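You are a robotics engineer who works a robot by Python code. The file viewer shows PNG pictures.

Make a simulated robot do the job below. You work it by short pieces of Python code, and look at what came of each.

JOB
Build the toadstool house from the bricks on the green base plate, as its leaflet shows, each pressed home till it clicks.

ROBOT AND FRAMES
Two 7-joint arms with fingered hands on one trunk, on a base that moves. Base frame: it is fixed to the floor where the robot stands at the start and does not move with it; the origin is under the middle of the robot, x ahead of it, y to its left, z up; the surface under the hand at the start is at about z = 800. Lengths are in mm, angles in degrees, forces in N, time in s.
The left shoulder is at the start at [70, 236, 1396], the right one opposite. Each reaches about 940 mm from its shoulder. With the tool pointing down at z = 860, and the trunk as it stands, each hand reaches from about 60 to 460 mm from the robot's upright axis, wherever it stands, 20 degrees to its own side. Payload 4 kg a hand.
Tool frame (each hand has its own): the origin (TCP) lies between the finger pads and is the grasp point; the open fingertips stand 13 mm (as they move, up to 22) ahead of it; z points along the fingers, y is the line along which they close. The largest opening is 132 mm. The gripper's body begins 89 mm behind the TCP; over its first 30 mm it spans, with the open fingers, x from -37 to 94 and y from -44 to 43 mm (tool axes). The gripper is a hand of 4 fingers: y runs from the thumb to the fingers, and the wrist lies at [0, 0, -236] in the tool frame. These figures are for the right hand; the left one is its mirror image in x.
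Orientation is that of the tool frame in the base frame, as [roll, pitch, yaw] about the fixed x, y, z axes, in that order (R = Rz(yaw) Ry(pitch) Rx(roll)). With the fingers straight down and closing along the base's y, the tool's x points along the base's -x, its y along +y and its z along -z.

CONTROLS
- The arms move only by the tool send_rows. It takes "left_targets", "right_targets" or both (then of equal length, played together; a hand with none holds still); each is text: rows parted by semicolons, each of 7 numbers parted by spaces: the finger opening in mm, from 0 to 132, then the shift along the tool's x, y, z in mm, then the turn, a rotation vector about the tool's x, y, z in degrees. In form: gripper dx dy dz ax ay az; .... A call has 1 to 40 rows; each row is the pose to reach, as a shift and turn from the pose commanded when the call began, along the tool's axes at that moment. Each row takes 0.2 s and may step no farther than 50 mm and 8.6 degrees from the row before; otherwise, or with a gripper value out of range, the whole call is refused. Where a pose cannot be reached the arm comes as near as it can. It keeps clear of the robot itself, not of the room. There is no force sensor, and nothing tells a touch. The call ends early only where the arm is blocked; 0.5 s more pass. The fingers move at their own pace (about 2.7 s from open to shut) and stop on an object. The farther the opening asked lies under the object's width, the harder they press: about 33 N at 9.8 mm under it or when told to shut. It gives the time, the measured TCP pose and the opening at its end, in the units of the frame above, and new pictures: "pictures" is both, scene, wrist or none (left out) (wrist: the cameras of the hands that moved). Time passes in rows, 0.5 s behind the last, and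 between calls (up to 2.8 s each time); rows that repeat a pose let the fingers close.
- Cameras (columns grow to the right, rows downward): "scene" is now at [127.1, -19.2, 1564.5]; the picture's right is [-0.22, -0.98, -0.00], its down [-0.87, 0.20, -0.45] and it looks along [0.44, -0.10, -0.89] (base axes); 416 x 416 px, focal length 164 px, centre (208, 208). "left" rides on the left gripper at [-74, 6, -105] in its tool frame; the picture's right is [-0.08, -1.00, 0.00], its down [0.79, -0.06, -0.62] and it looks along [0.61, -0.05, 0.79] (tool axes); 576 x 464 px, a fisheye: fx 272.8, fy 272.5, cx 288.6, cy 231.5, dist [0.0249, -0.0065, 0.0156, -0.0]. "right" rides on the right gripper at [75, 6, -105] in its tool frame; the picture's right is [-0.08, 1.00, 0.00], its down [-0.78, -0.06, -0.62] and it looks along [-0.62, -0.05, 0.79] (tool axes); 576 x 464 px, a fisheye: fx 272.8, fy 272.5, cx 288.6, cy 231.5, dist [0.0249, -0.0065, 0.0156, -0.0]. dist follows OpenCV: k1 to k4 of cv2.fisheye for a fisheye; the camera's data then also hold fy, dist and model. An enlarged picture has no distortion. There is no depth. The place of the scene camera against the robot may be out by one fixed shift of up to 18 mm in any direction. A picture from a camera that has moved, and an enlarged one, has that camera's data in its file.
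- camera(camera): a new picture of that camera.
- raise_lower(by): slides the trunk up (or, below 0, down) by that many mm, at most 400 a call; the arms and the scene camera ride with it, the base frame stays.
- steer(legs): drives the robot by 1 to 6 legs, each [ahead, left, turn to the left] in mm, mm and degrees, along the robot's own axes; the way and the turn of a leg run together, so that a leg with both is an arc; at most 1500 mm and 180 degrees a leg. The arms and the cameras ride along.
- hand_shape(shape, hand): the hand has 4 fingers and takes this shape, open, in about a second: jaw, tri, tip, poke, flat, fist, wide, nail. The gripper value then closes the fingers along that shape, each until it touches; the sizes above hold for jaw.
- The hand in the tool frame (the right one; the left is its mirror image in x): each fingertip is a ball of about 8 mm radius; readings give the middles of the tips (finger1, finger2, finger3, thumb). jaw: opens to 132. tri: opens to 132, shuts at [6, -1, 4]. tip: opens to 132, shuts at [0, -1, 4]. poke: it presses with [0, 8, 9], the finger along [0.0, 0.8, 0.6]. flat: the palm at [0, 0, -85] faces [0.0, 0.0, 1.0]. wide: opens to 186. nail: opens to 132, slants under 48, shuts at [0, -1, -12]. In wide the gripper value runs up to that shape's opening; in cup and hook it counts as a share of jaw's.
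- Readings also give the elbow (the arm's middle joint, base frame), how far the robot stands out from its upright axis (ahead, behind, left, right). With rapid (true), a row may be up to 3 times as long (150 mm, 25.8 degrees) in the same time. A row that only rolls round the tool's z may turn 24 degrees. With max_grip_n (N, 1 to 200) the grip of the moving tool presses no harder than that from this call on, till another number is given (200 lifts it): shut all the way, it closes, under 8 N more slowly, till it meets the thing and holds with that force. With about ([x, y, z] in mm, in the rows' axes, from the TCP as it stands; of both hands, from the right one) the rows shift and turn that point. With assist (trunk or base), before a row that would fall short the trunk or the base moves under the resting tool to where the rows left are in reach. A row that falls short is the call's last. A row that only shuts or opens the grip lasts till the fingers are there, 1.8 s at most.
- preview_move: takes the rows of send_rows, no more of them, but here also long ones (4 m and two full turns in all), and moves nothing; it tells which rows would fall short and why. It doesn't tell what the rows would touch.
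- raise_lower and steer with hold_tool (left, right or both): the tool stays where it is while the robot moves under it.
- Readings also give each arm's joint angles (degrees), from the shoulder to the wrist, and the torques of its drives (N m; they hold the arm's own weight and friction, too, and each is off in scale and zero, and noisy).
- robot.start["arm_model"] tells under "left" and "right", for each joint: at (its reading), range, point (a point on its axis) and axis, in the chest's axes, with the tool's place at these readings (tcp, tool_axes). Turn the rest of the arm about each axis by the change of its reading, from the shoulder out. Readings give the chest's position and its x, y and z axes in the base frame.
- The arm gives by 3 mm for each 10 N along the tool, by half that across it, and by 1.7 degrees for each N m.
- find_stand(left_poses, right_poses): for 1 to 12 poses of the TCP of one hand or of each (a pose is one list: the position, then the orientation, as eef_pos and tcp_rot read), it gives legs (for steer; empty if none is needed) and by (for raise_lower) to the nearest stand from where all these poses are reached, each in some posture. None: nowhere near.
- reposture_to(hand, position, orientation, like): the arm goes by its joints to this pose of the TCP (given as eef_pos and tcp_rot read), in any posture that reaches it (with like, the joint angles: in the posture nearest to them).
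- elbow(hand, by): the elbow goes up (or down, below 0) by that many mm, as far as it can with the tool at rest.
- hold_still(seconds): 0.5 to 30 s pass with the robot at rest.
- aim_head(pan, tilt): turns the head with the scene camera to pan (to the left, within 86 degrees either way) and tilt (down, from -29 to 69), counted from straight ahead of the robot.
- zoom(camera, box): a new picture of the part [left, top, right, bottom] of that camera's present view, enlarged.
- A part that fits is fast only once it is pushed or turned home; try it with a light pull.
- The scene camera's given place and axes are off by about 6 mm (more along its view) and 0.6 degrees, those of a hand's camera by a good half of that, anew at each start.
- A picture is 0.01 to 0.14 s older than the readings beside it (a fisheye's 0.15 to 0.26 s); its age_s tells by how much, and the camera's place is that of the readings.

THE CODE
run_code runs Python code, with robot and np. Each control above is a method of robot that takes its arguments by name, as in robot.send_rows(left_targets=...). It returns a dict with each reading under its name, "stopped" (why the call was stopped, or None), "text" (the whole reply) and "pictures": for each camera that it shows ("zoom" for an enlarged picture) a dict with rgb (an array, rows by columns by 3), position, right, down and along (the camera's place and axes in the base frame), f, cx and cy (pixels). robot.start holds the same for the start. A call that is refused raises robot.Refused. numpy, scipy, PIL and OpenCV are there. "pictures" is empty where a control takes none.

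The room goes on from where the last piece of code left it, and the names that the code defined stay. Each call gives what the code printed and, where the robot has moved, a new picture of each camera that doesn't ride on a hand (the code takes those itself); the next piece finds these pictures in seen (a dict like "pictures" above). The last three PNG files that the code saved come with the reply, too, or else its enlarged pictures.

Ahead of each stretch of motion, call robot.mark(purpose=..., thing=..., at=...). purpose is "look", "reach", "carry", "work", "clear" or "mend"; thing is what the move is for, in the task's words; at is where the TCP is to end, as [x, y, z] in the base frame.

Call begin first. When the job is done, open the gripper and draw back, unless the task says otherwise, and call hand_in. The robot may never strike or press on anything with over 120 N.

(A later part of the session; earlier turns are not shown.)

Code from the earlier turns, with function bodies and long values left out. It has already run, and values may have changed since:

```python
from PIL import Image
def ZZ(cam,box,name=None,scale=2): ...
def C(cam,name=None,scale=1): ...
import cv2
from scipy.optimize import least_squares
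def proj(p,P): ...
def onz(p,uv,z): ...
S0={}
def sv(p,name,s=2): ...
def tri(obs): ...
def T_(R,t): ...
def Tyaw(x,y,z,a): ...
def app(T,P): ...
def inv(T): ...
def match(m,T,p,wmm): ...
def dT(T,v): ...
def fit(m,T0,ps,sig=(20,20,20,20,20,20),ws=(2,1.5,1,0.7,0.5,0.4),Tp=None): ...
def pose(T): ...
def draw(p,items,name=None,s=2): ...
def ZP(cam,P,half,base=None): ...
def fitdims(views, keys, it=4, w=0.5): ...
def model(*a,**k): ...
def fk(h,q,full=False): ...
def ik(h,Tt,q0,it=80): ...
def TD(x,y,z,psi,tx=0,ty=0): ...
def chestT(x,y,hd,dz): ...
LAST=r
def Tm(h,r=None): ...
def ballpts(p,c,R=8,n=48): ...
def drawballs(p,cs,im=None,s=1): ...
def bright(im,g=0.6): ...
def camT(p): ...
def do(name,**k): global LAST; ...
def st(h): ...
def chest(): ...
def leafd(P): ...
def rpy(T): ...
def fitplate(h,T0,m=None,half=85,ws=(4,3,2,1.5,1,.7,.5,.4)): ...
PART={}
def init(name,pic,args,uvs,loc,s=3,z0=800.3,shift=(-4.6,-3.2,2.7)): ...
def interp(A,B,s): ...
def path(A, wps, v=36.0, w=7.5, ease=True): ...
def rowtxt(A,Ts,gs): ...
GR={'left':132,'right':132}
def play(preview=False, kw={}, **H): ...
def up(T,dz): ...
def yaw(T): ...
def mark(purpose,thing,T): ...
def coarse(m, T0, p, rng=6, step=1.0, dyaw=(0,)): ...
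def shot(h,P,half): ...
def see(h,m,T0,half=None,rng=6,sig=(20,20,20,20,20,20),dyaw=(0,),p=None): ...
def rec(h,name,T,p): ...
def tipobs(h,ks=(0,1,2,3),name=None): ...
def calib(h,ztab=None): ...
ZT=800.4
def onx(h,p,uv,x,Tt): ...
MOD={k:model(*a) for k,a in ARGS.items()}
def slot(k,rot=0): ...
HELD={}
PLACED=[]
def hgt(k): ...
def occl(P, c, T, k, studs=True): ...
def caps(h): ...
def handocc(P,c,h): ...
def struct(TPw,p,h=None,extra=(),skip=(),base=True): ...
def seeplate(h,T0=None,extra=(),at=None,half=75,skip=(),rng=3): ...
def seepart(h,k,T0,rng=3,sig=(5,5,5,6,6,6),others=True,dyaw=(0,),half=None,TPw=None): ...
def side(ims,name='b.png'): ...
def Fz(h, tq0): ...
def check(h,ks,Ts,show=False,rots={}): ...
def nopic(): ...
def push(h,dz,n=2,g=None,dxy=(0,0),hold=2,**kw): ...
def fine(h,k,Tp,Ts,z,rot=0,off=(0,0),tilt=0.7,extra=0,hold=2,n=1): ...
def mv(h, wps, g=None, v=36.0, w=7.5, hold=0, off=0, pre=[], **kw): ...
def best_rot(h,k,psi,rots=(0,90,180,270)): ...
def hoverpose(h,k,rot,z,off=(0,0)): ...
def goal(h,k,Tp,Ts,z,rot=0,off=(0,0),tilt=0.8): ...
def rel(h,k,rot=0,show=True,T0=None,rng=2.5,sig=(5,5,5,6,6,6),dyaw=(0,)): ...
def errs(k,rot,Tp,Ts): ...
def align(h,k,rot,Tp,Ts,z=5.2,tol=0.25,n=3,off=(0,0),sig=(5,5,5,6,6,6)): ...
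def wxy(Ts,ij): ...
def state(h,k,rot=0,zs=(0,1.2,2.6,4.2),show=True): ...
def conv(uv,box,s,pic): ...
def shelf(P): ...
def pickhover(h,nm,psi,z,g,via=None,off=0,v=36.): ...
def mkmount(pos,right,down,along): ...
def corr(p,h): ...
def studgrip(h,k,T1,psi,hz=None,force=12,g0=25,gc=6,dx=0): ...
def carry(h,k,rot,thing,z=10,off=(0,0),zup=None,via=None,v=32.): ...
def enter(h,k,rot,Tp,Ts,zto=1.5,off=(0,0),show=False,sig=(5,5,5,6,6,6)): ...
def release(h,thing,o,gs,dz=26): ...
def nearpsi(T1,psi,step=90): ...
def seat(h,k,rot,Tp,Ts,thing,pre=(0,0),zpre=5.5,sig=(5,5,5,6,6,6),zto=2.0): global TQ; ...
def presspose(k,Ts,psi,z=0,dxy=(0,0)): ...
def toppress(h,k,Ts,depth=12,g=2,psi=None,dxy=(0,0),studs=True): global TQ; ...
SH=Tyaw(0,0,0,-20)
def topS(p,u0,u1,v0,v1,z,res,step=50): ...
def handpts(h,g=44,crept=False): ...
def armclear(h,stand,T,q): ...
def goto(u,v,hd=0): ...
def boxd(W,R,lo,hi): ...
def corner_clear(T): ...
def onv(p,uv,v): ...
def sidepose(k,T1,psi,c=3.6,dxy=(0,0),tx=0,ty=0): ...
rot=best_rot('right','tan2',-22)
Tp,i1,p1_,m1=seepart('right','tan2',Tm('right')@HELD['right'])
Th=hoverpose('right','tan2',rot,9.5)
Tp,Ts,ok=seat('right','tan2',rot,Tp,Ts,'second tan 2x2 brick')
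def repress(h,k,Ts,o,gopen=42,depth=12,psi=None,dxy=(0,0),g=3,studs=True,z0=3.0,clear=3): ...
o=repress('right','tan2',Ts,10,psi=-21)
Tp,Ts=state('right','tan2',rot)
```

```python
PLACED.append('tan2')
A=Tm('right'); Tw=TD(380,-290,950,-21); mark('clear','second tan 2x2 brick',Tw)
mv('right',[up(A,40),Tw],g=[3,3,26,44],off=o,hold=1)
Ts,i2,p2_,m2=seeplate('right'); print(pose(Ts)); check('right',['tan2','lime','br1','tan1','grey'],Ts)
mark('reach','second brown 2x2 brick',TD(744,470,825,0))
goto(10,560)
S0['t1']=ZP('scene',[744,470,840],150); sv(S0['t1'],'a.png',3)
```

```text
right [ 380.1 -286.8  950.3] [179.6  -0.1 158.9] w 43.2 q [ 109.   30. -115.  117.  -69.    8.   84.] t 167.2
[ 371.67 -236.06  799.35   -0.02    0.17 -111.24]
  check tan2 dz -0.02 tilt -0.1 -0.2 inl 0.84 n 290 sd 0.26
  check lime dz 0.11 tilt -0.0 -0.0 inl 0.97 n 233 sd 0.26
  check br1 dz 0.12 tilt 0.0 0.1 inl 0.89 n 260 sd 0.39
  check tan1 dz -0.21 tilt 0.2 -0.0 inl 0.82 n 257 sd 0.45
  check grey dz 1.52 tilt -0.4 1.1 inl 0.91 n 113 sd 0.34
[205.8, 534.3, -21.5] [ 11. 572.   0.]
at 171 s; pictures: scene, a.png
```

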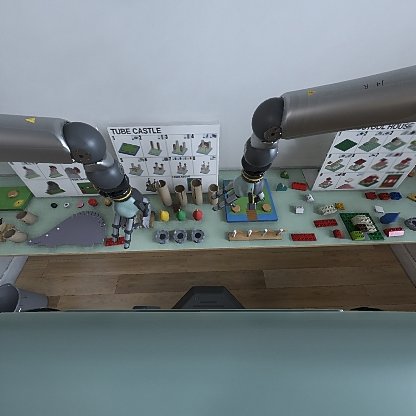

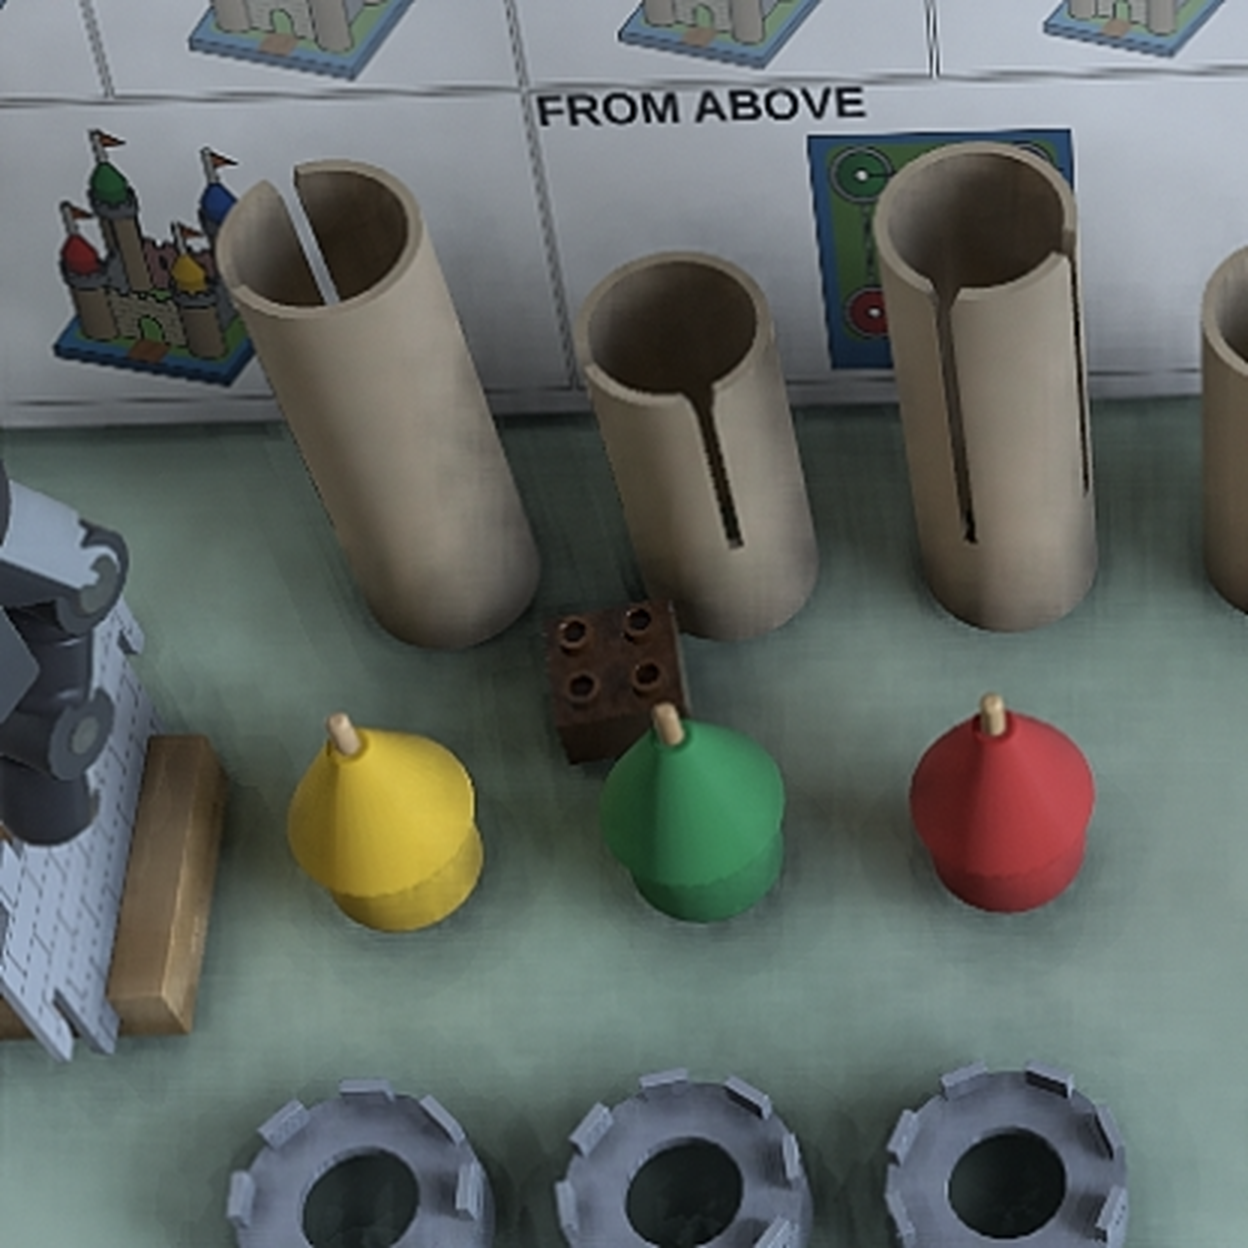

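```python
p=S0['t1']
init('br2','t1',('brick',2,2),[(573,632),(648,674)],[(-8,8),(8,-8)],shift=(0,0,0)); print(shelf(PART['br2']['T'][:3,3]),yaw(PART['br2']['T'])+20)
def SP(u,v,z): return app(SH,np.stack(np.broadcast_arrays(u,v,z),-1).astype(float))
def circfit(items,x0):
    # items: list of (pixels, index of z (or None for table), index of radius)
    def f(x):
        r=[]
        for px,iz,ir in items:
            W=app(inv(SH),onz(p,np.array(px,float)/3,ZT+(x[iz] if isinstance(iz,int) else iz))); r.append(np.hypot(W[:,0]-x[0],W[:,1]-x[1])-x[ir])
        return np.concatenate(r)
    s=least_squares(f,x0); return s.x,np.abs(s.fun).max()
TUB=[]
for b,t in [([(372,610),(400,637),(450,648),(505,628),(538,585)],[(218,250),(250,305),(320,319),(395,290),(422,220),(395,175),(335,160),(265,180)]),
            ([(690,632),(730,640),(780,625),(812,590),(817,560)],[(578,325),(600,380),(670,400),(745,378),(775,325),(750,272),(680,252),(610,277)]),
            ([(925,585),(950,615),(1005,630),(1060,615),(1095,570)],[(874,215),(900,272),(975,298),(1050,268),(1077,215),(1050,165),(980,142),(905,165)])]:
    x,e=circfit([(b,0.,3),(t,2,3)],[580,700,120,21]); TUB.append(x); print('tube u,v,h,r',x.round(1),e.round(1))
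CON=[]
for tip,a,b in [((338,720),(1030,0),0),((664,711),0,0),((992,700),0,0)]: pass
for t1_,t2_ in [((338,720),(468,492)),((664,711),(570,622)),((992,700),(680,766))]:
    q=dict(S0['h1']); q['position']=q['position']+PART['br2']['T'][:3,3]-PART['br2b']['T'][:3,3]
    X,e=tri([(p,np.array(t1_)/3),(q,np.array(t2_)/3)]); X=app(inv(SH),X); CON.append(X); print('cone tip',X.round(1),e)
for X,rim in zip(CON,[[(290,825),(320,878),(385,897),(455,870),(475,810)],[(601,815),(635,872),(695,886),(760,862),(784,805)],[(911,800),(940,858),(1000,877),(1065,855),(1094,798)]]):
    f=lambda x:np.linalg.norm(app(inv(SH),onz(p,np.array(rim)/3,ZT+x[0]))[:,:2]-X[:2],axis=1)-x[1]
    print('rim z,r',least_squares(f,[35,21]).x.round(1))
print('leaflet foot',shelf(onz(p,np.array((500,420))/3,ZT)))
for uv in[(150,735),(210,737),(190,1035),(110,1030)]: print('rack',shelf(onz(p,np.array(uv)/3,ZT+15)))
S0['t2']=ZP('scene',SP(440,900,820),150); sv(S0['t2'],'a.png',2)
```

```text
br2 [ 747.41  473.65  800.3  -100.13] 0.4
[540. 701. 800.] -80.12758040908842
tube u,v,h,r [580.2 748.7 133.3  22.5] 1.0
tube u,v,h,r [580.6 676.2  99.6  22.2] 0.8
tube u,v,h,r [581.4 605.4 134.1  22.3] 0.7
cone tip [489.  747.8 878.3] [0.75, 0.75]
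cone tip [490.4 676.7 876.7] [0.66, 0.66]
cone tip [490.8 604.4 876.5] [1.15, 1.15]
rim z,r [34.4 21. ]
rim z,r [33.7 21.1]
rim z,r [35.  21.3]
leaflet foot [630. 741. 800.]
rack [525. 813. 815.]
rack [524. 798. 815.]
rack [445. 791. 815.]
rack [446. 810. 815.]
at 171 s; pictures: a.png
```

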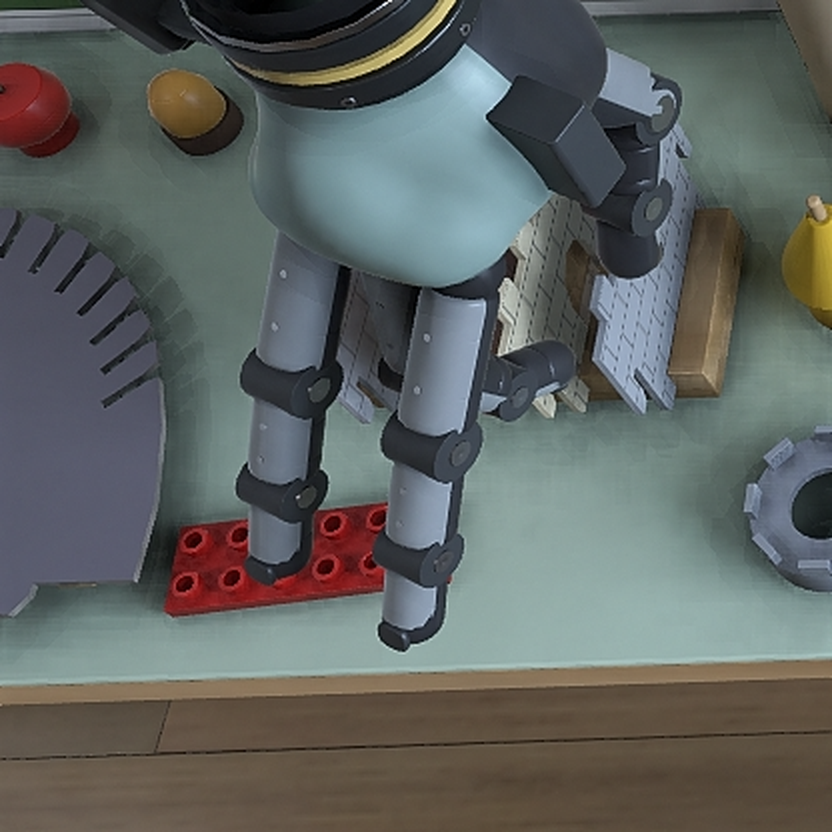

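```python
def handcaps(h,g=40,spare=0.0):
    s=1 if h=='right' else -1; a=g/2; Cs=[]
    def chain(pts,rs):
        for (p0,p1),r in zip(zip(pts[:-1],pts[1:]),rs): Cs.append((np.array(p0,float),np.array(p1,float),r))
    def knuck(c,w,r): # disc about x as a short capsule pair
        Cs.append((np.array(c,float)-[w,0,0],np.array(c,float)+[w,0,0],r))
    chain([(0,a+8,5),(0,a+21,-13),(0,a*.35+45,-47),(0,26,-90)],[8,9,10]); knuck((0,a+21,-13),1.5,9.5); knuck((0,a*.35+45,-47),1.5,11)
    chain([(0,-a-9.5,4),(0,-a-19,-15),(0,-a*.35-47,-46),(0,-28,-90)],[9.4,10.5,11.5]); knuck((0,-a-19,-15),1.5,11.5); knuck((0,-a*.35-47,-46),1.5,13)
    for x in(-23,23):
        L=lambda a_,b_:(x,)+tuple(np.array(a_)*(1-spare)+np.array(b_)*spare)
        pts=[L((102,-12),(80,4)),L((86,-31),(76,-20)),L((63,-56),(60,-51)),(x,26,-90)]
        chain(pts,[8,9,9.7]); knuck(pts[1],1.0,9.5); knuck(pts[2],1.0,10.5)
    for x in(-21,0,21):
        chain([(x,-27,-105),(x,27,-105)],[16]); chain([(x,-27,-125),(x,27,-125)],[17])
    chain([(0,0,-140),(0,0,-236)],[38]); chain([(s*80,6,-108),(s*55,6,-140)],[17]); chain([(-s*48,0,-120),(-s*48,0,-150)],[15])
    return Cs
def spheres(Cs,step=4):
    P=[];R=[]
    for a,b,r in Cs:
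        n=max(2,int(np.linalg.norm(b-a)/step)+1)
        for t in np.linspace(0,1,n): P.append(a+t*(b-a));R.append(r)
    return np.array(P),np.array(R)
def overlay(p,T,Cs,s=2,shift=(0,0,0)):
    im=np.array(Image.fromarray(bright(p['rgb'],.8)).resize((p['rgb'].shape[1]*s,p['rgb'].shape[0]*s),Image.LANCZOS)); mk=np.zeros(im.shape[:2],np.uint8)
    P,R=spheres(Cs,2)
    for c,r in zip(app(T,P)+shift,R):
        if (c-p['position'])@p['along']>r+5: cv2.fillConvexPoly(mk,(ballpts(p,c,r,24)*s).astype(np.int32),1)
    cs,_=cv2.findContours(mk,cv2.RETR_LIST,cv2.CHAIN_APPROX_NONE); cv2.drawContours(im,cs,-1,(255,0,255),1); return im
pa=ZP('scene',app(Tm('left'),[0,20,-70]),120); pb=ZP('scene',app(Tm('right'),[0,20,-70]),120)
Image.fromarray(np.hstack([overlay(pa,Tm('left'),handcaps('left',26)),overlay(pb,Tm('right'),handcaps('right',43))])).save('a.png')
pr=corr(C('right'),'right'); Image.fromarray(overlay(pr,Tm('right'),handcaps('right',43)[:-9])).save('b.png')
```

```text
at 171 s; pictures: a.png, b.png
```

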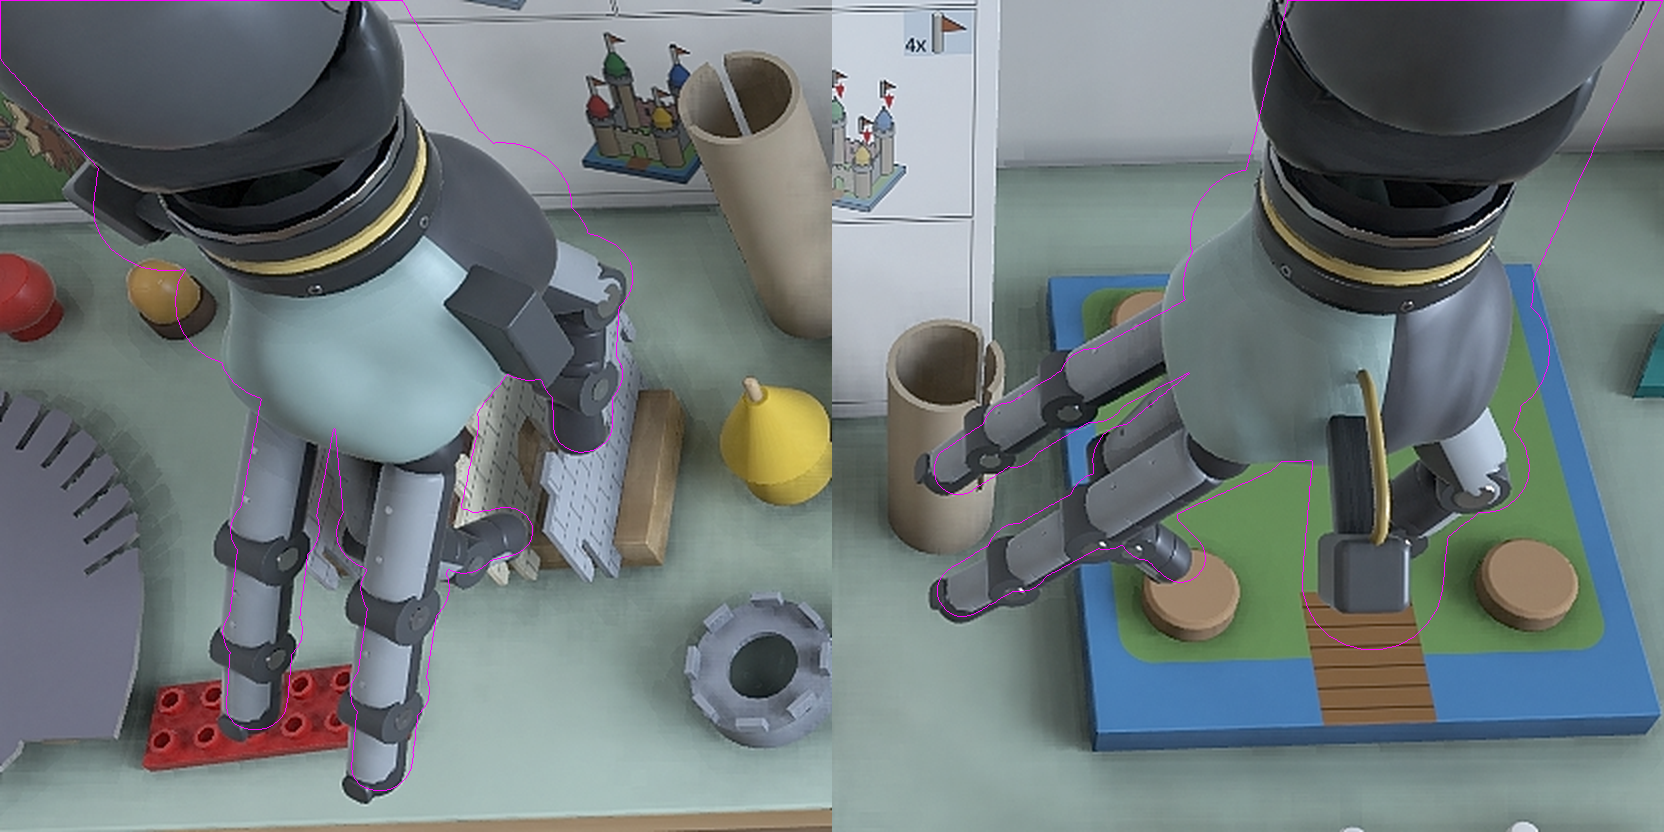

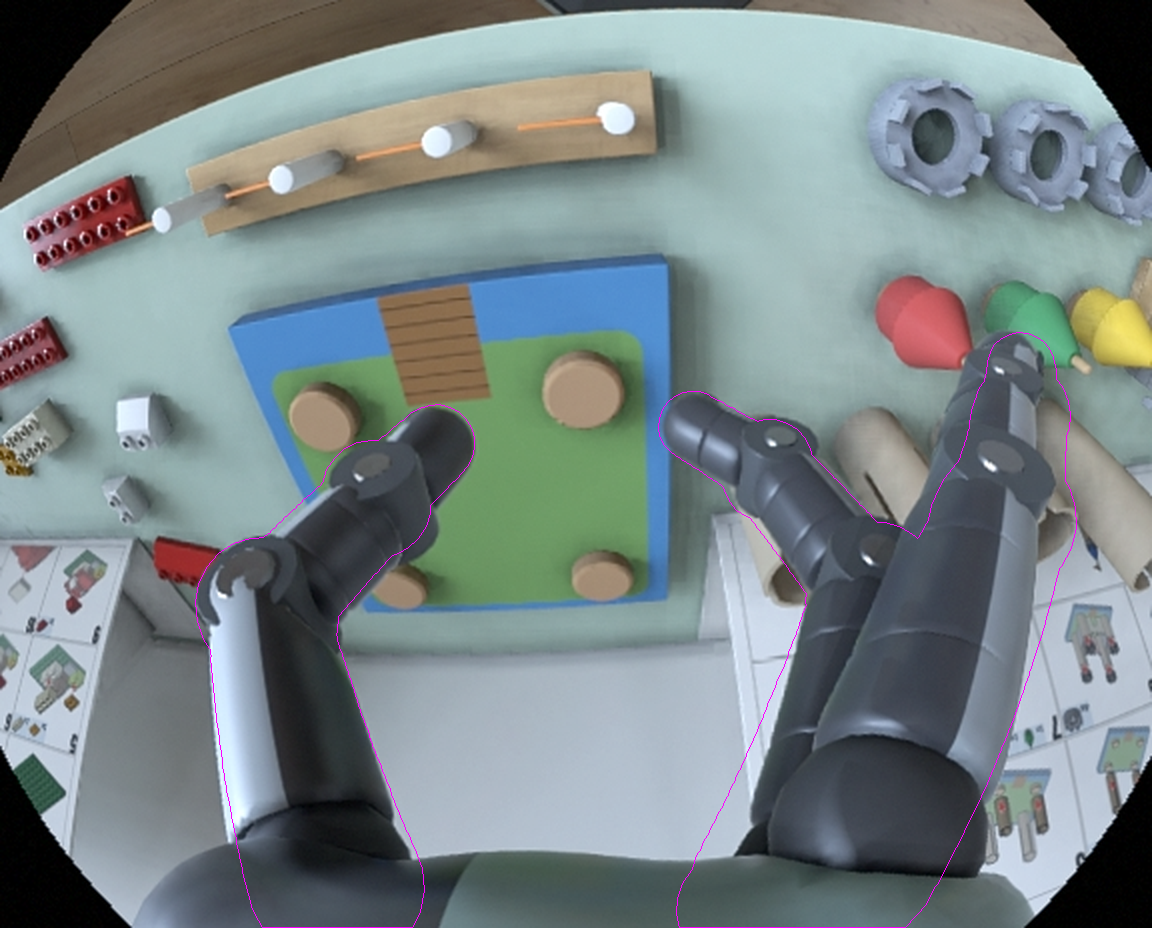

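```python
TUBES=[(580.2,748.7,133.3),(580.6,676.2,99.6),(581.4,605.4,134.1),(581.5,534,100)]
CONES=[(489,747.8),(490.4,676.7),(490.8,604.4)]
prof=np.array([(0,0),(19,0),(19.5,33),(21.2,34),(5.5,67),(2.7,67),(2.7,78),(0,78)],float)
def segd(p,a,b):
    t=np.clip(((p-a)@(b-a))/((b-a)@(b-a)),0,1); return np.linalg.norm(p-a-t[:,None]*(b-a),axis=1)
def obsd(W,R,detail=False,sh=(0,0,0)):
    W=W-sh; h=W[:,2]-ZT; out={}
    for i,(u,v,H) in enumerate(TUBES):
        r=np.hypot(W[:,0]-u,W[:,1]-v)-22.4; z=h-H; out['tube%d'%i]=(np.hypot(np.maximum(r,0),np.maximum(z,0))+np.minimum(np.maximum(r,z),0)-R).min()
    for i,(u,v) in enumerate(CONES):
        q=np.c_[np.hypot(W[:,0]-u,W[:,1]-v),h]; d=np.min([segd(q,a,b) for a,b in zip(prof[1:-1],prof[2:])],0)
        ins=q[:,0]<np.interp(h,prof[1:-1,1]+np.arange(6)*1e-6,prof[1:-1,0],right=-1); out['cone%d'%i]=(np.where(ins,-d,d)-R).min()
    out['rack']=boxd(W,R,np.array([443,789,ZT]),np.array([527,900,ZT+17])).min()
    out['walls']=boxd(W,R,np.array([425,812,ZT]),np.array([552,900,ZT+75])).min()
    out['rings']=boxd(W,R,np.array([365,570,ZT]),np.array([440,785,ZT+36])).min()
    out['table']=(h-R).min()
    return {k:round(float(v),1) for k,v in out.items()} if detail else min(out.values())
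B2=PART['br2']['T']; SHi=inv(SH)
def gpose(B,base,skew,tx,ty,offc,c):
    P=app(B,[0,offc,0]); return TD(P[0],P[1],P[2]+19.2-c,yaw(B)+base+skew,tx,ty)@T_(np.eye(3),[0,0,-4.4])
from scipy.optimize import differential_evolution
RES={}
for h in('right','left'):
  for base in(90,270):
    for typ in('side','stud'):
        g=39 if typ=='side' else 24
        P0,R0=spheres(handcaps(h,g,0.0),6); P1,R1=spheres(handcaps(h,g,0.4),6); P=np.vstack([P0,P1]);R=np.r_[R0,R1]
        bd=[(-14,14),(-6,6),(-35,35),(-8,8)] if typ=='side' else [(-2,2),(-1,1),(-35,35),(-.1,.1)]
        c=4 if typ=='side' else -8.3
        f=lambda x:-obsd(app(SHi@gpose(B2,base,*x,c),P),R)
        s=differential_evolution(f,bd,maxiter=25,popsize=10,seed=1,polish=False); RES[h,base,typ]=s.x
        print(h,base,typ,s.x.round(1),round(-s.fun,1),{k:v for k,v in obsd(app(SHi@gpose(B2,base,*s.x,c),P),R,True).items() if v<8})
```

```text
right 90 side [-6.6 -2.3 -4.4 -7.9] 0.7 {'tube0': 0.7, 'cone0': 1.0, 'rack': 2.0, 'walls': 2.3, 'table': 4.9}
right 90 stud [ -2.   -1.  -10.1  -0.1] -0.1 {'tube0': 4.5, 'tube1': 4.6, 'cone0': -0.0, 'walls': -0.1}
right 270 side [-9.5 -5.6  6.  -4.4] -6.3 {'tube0': -2.0, 'tube1': -0.7, 'tube2': -6.3, 'cone2': -6.3, 'table': 3.3}
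right 270 stud [-2. -1. 35. -0.] -13.5 {'tube1': 7.3, 'tube2': -13.5, 'cone0': -4.5, 'cone2': -4.8}
left 90 side [-6.4 -2.  -4.6 -7.6] 0.9 {'tube0': 0.9, 'cone0': 0.9, 'rack': 1.4, 'walls': 2.1, 'table': 5.1}
left 90 stud [ -2.   -1.  -10.1  -0.1] -0.1 {'tube0': 4.5, 'tube1': 4.6, 'cone0': -0.0, 'walls': -0.1}
left 270 side [-9.5 -5.6  6.  -4.4] -6.3 {'tube0': -2.0, 'tube1': -0.7, 'tube2': -6.3, 'cone2': -6.3, 'table': 3.3}
left 270 stud [-2. -1. 35. -0.] -13.5 {'tube1': 7.3, 'tube2': -13.5, 'cone0': -4.5, 'cone2': -4.8}
at 171 s; pictures: none, as the robot has not moved
```

```python
xg=RES['right',90,'side']; Tg=gpose(B2,90,*xg,4)
P0,R0=spheres(handcaps('right',40,0.0),5)
for d in(0,10,20,30,45,60,80,100,120): print(d,{k:v for k,v in obsd(app(SHi@Tg@T_(np.eye(3),[0,0,-d]),P0),R0,True).items() if v<8})
mark('reach','second brown 2x2 brick',Tg)
goto(25,700)
Th=Tg@T_(np.eye(3),[0,0,-118])
mv('right',[up(Th,12)@T_(np.eye(3),[12,0,0]),Th],g=41,hold=2)
print(LAST['right_fingertips'])
T1,i1,p1_,m1=seepart('right','br2',B2,rng=10,sig=(10,10,2,1,1,6),others=False); print(pose(T1),shelf(T1[:3,3]),i1['inl'],i1['sd']); side([draw(p1_,[(m1,T1)],s=1)])
pr=corr(C('right'),'right'); sv(pr,'a.png',2)
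```

```text
0 {'tube0': 1.0, 'cone0': 1.2, 'walls': 2.3, 'table': 4.9}
10 {'tube0': 1.7, 'cone0': 3.8, 'walls': 2.8}
20 {'tube0': 2.4, 'walls': 3.2}
30 {'tube0': 3.0, 'walls': 3.7}
45 {'tube0': 3.9, 'walls': 6.3}
60 {'tube0': 6.0}
80 {}
100 {}
120 {}
[263.5, 651.7, -21.7] [ 25. 703.   0.]
right [729.5 471.5 935.4] [177.9   4.5 163.1] w 41.0 q [ 104.   10. -112.  100.  -66.    6.   84.] t 174.6
[[23.1, 101.9, -11.9], [-0.4, 28.3, 4.3], [-22.9, 97.7, -8.4], [-0.6, -29.8, 3.7]]
[749.21 473.02 798.79   0.14   0.46 -99.47] [542. 701. 799.] 0.96 [0.17 0.25 0.49 0.33 0.44 0.25]
at 175 s; pictures: scene, b.png, a.png
```

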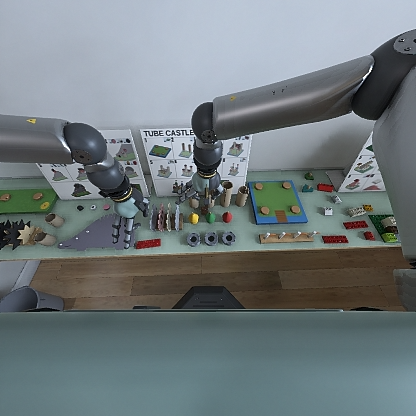

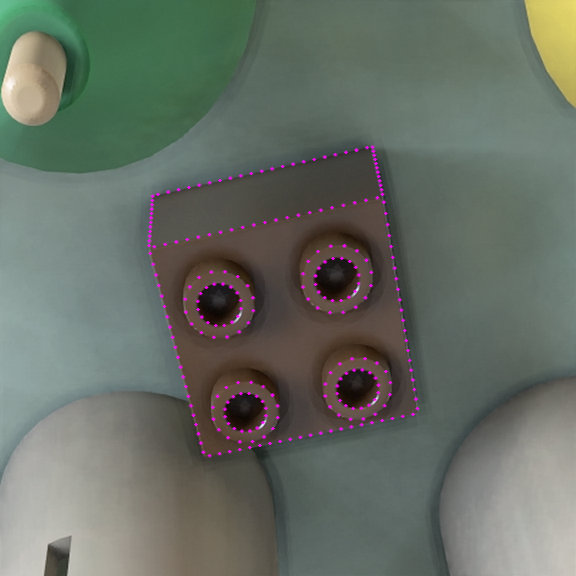

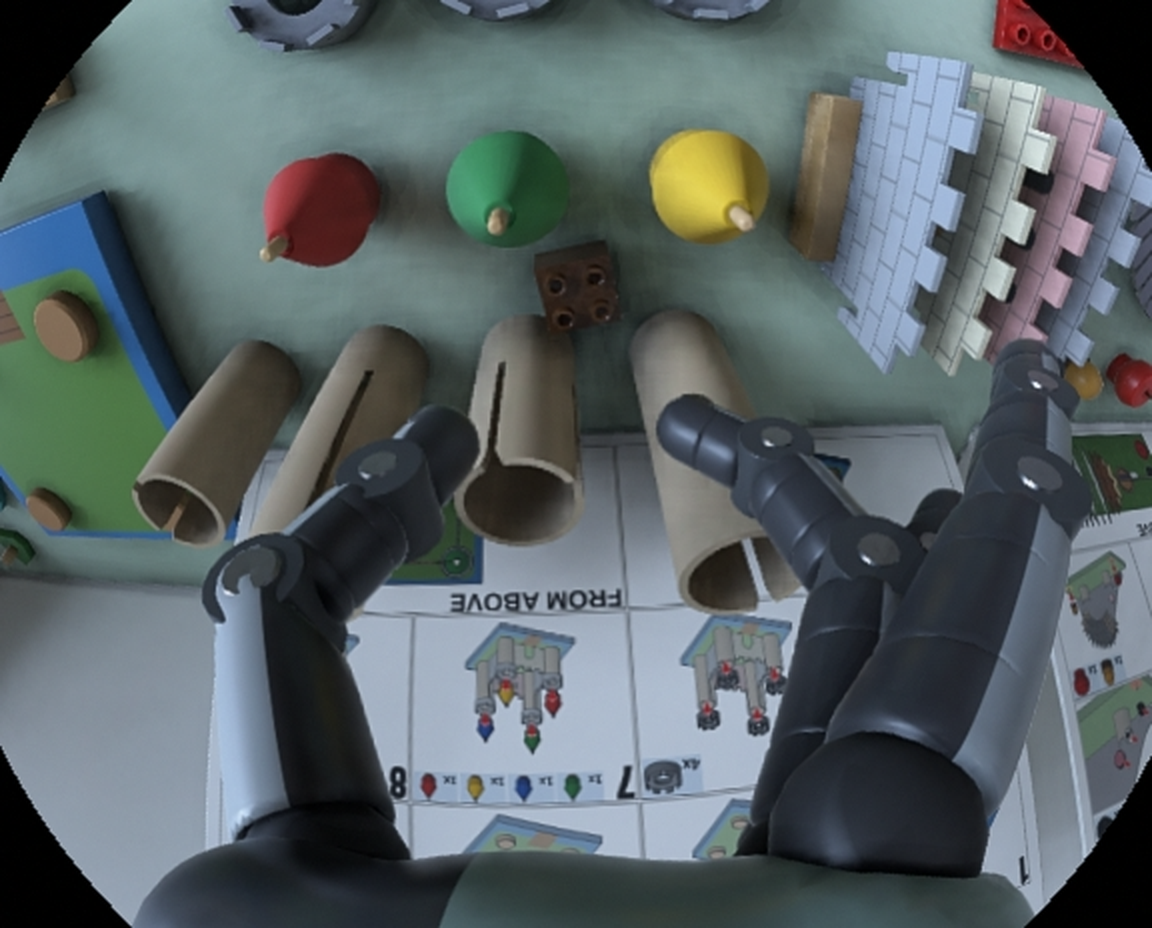

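```python
sh=app(SHi,T1[:3,3])-app(SHi,B2[:3,3]); sh[2]=T1[2,3]-ZT; print(sh)
def ringS(u,v,z,r): a=np.linspace(0,2*np.pi,60); return app(SH,np.c_[u+r*np.cos(a),v+r*np.sin(a),np.full(60,ZT+z)]+sh)
def obsdraw(p,s=2):
    im=np.array(Image.fromarray(p['rgb']).resize((p['rgb'].shape[1]*s,p['rgb'].shape[0]*s),Image.LANCZOS)); L=[]
    for u,v,H in TUBES: L+=[ringS(u,v,0,22.4),ringS(u,v,H,22.4)]
    for u,v in CONES: L+=[ringS(u,v,34,21.2),ringS(u,v,78,2.7)]
    for P in L:
        for q in proj(p,P)*s: cv2.circle(im,(int(q[0]),int(q[1])),1,(255,0,255),-1)
    return im
pz=corr(ZZ('right',[200,10,540,330]),'right'); Image.fromarray(obsdraw(pz)).save('a.png')
for uv in[(815,93),(790,248)]: print('rack foot',app(SHi,onz(pr,np.array(uv)/2,ZT+15))-sh)
for a,b in [((968,62),(808,955)),((888,372),(1095,805))]:
    print([ (z,(app(SHi,onz(pr,np.array(a)/2,ZT+z))-sh).round(0)[:2]) for z in(50,60,70,80)])
print('wall bottom',app(SHi,onz(pr,np.array((822,265))/2,ZT+5))-sh)
```

```text
[ 1.91463294  0.02415869 -1.61270537]
rack foot [451.79544225 792.01603294 817.01270537]
rack foot [518.44729673 790.73280858 817.01270537]
[(50, array([428., 833.])), (60, array([429., 826.])), (70, array([430., 818.])), (80, array([431., 810.]))]
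[(50, array([559., 834.])), (60, array([553., 826.])), (70, array([546., 818.])), (80, array([540., 810.]))]
wall bottom [529.30181233 813.03944929 807.01270537]
at 175 s; pictures: a.png
```

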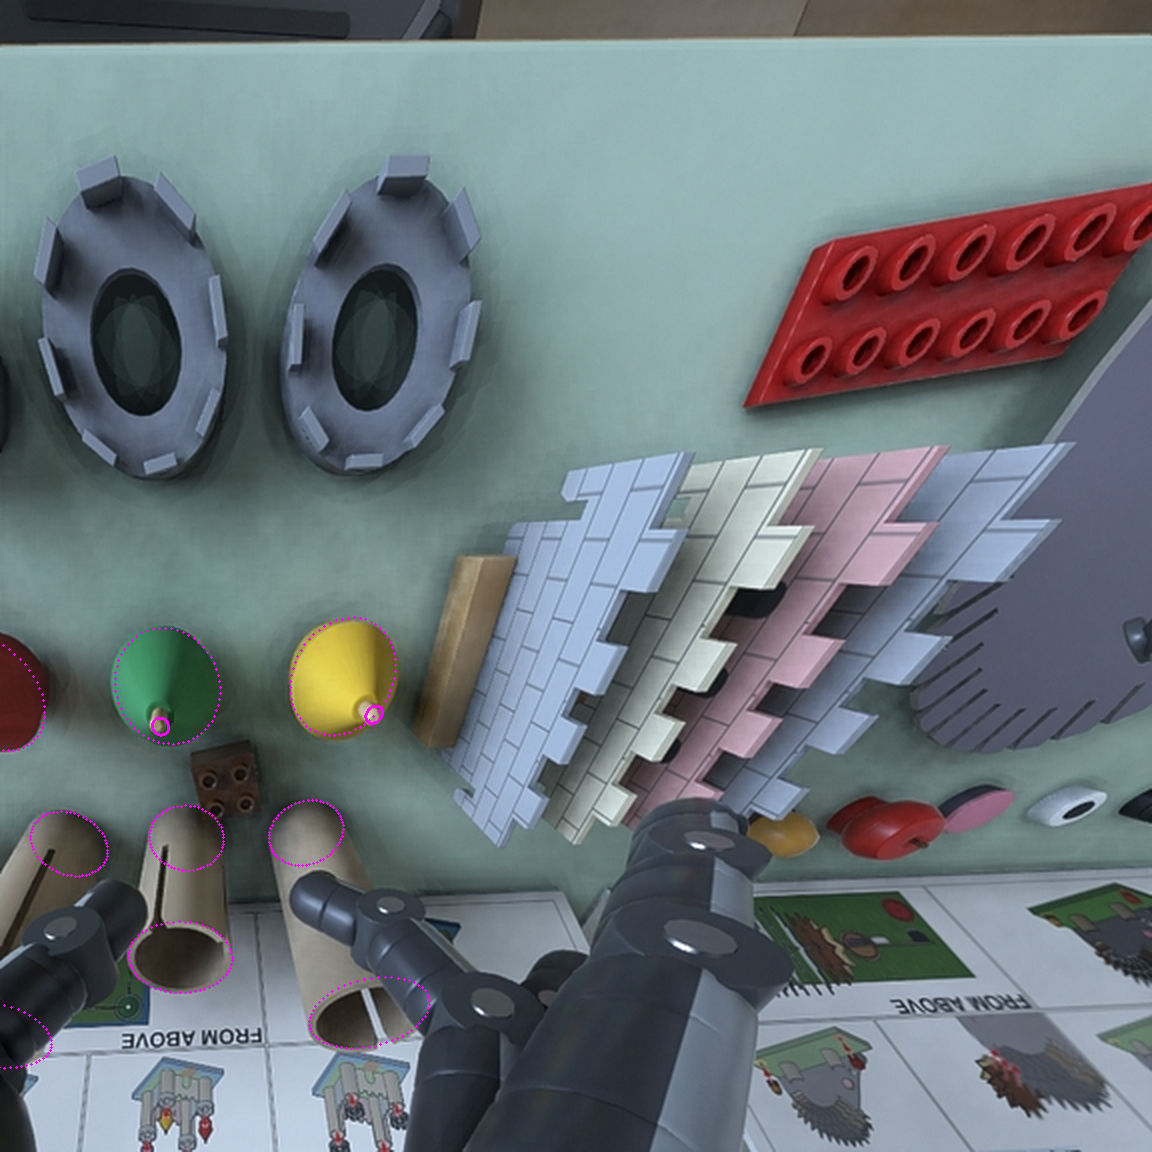

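```python
def gp(T1): return gpose(Tyaw(*T1[:3,3],yaw(T1)),90,*xg,4)@T_(np.eye(3),[0,-1.5,0])
Tg=gp(T1); Z_=lambda T,d:T@T_(np.eye(3),[0,0,-d])
mv('right',[Z_(Tg,95),Z_(Tg,35)],g=42,v=14,hold=2)
T2,i1,p1_,m1=seepart('right','br2',T1,rng=4,sig=(10,10,3,1,1,6),others=False); print(pose(T2),i1['inl'])
sh=app(SHi,T2[:3,3])-app(SHi,B2[:3,3]); sh[2]=T2[2,3]-ZT
print('off line',pose(inv(gp(T2))@Tm('right')))
print(obsd(app(SHi@Tm('right'),P0),R0,True,sh))
pr=corr(C('right'),'right'); Image.fromarray(obsdraw(pr)).save('a.png')
pz=ZP('scene',SP(530,750,860),100); sv(pz,'b.png',2)
```

```text
right [736.9 472.6 856.7] [177.5   4.4 163.9] w 41.0 q [  97.    7. -117.   93.  -60.    1.   80.] t 177.1
[748.31 472.87 800.18   0.1    0.33 -99.62] 0.96
off line [ -0.11   0.63 -37.1   -0.2    0.01  -0.13]
{'tube0': 3.6, 'tube1': 17.5, 'tube2': 25.5, 'tube3': 82.3, 'cone0': 20.6, 'cone1': 17.5, 'cone2': 41.2, 'rack': 46.1, 'walls': 4.8, 'rings': 61.3, 'table': 41.8}
at 177 s; pictures: scene, a.png, b.png
```

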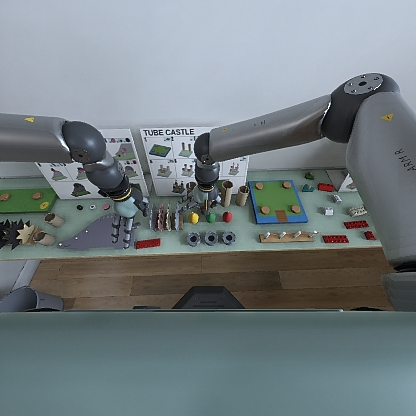

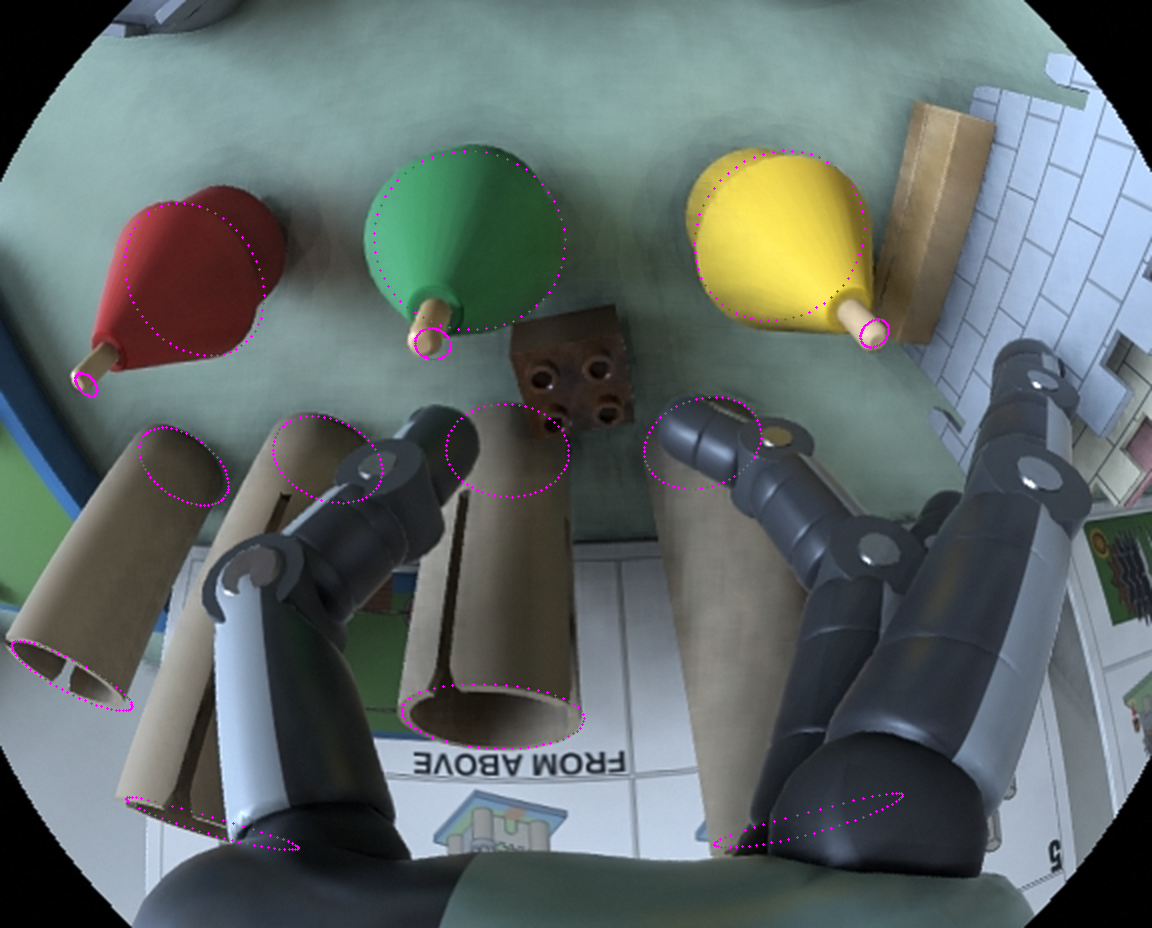

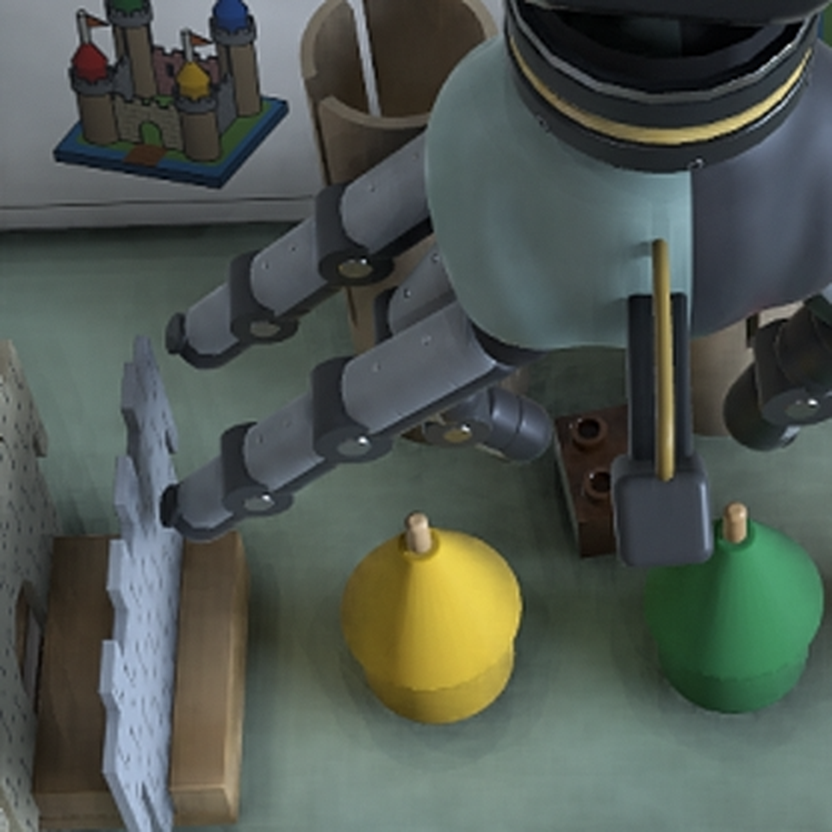

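```python
Tg=gp(T2)
Ps=[Z_(Tg,d) for d in(31,22,14,7,2,0,0)]+[Tg]+[Z_(Tg,d) for d in(5,14,26,40,56,74,94,114,126,130,130)]
play(right=(Ps,[42]*7+[19]*12),kw=dict(max_grip_n=25))
print(LAST['right_fingertips'])
HELD['right']=inv(Tg)@T2
Tp,i1,p1_,m1=seepart('right','br2',Tm('right')@HELD['right'],rng=4,others=False,dyaw=(-6,-3,0,3,6),sig=(5,5,5,8,8,10)); print(pose(HELD['right'])); HELD['right']=inv(Tm('right'))@Tp; print(pose(HELD['right']),i1['inl']); side([draw(p1_,[(m1,Tp)],s=1)])
pr=corr(C('right'),'right'); Image.fromarray(obsdraw(pr)).save('a.png')
```

```text
right [730.1 472.2 948.6] [177.7   4.4 163.9] w 27.0 q [ 106.   10. -111.  100.  -67.    8.   84.] t 182.1
[[22.3, 78.3, 3.3], [-0.5, 21.0, 4.2], [-23.4, 78.1, 3.6], [0.0, -20.7, 2.7]]
[ -6.62   1.77  20.18 175.46   1.47 -96.56]
[ -6.27   1.33  18.22 175.26   2.01 -94.4 ] 0.91
at 182 s; pictures: scene, b.png, a.png
```

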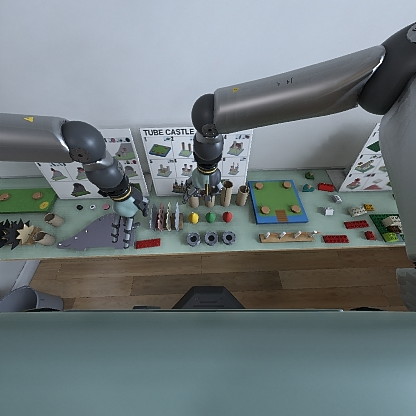

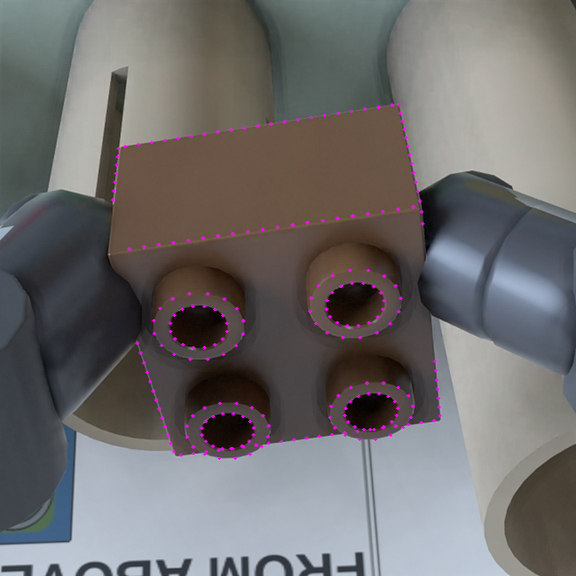

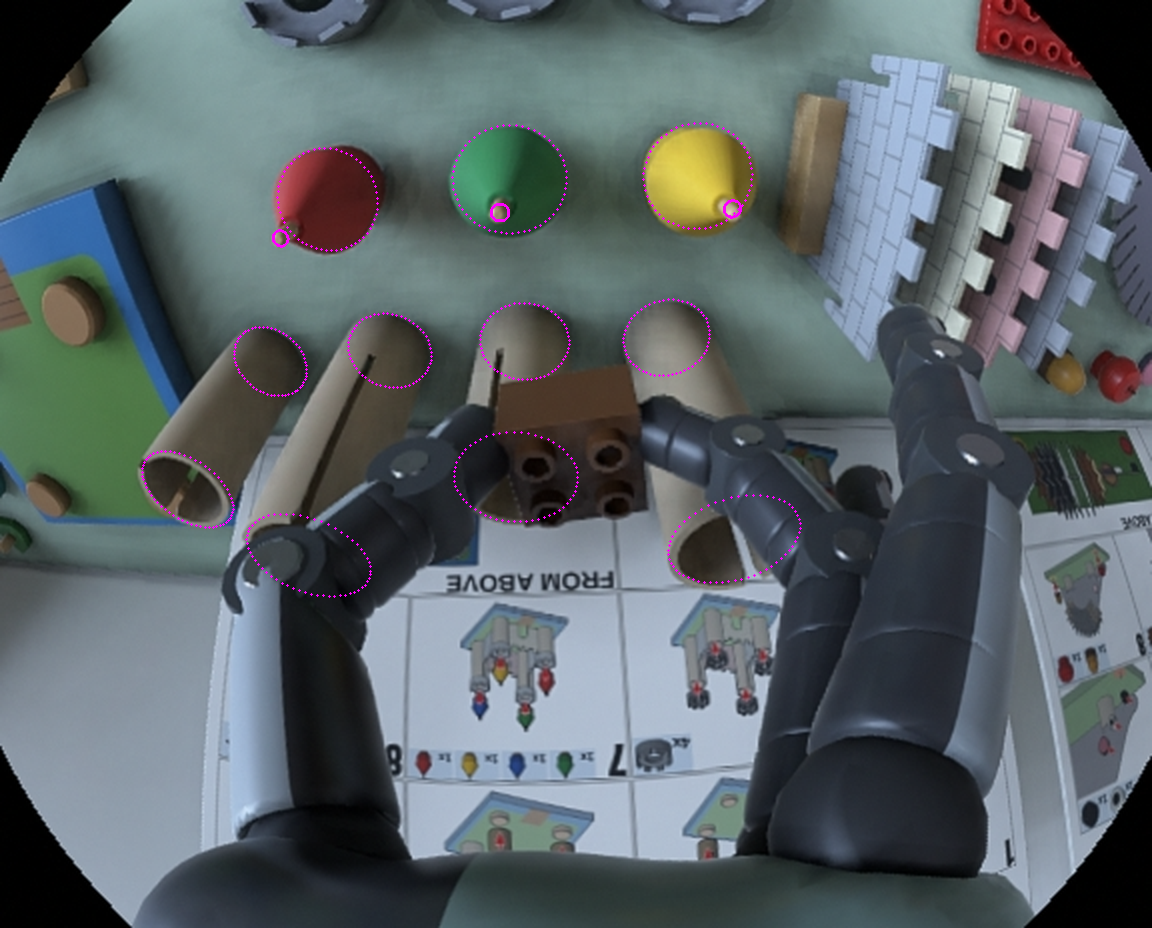

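```python
pz=ZP('scene',SP(430,930,810),105); sv(pz,'a.png',3); S0['p3']=pz
T3,inf,p=see('left',MOD['Pm'],PART['P3']['T'],rng=12,sig=(10,10,3,1,1,6)); print(pose(T3),shelf(T3[:3,3]),inf['inl'])
pl=corr(C('left'),'left'); sv(pl,'b.png',2)
Image.fromarray(topS(pl,330,580,780,1050,ZT,0.3)).save('c.png')
```

```text
[ 688.06  737.43  800.21    0.1    -0.17 -104.13] [394. 928. 800.] 0.94
at 182 s; pictures: a.png, b.png, c.png
```

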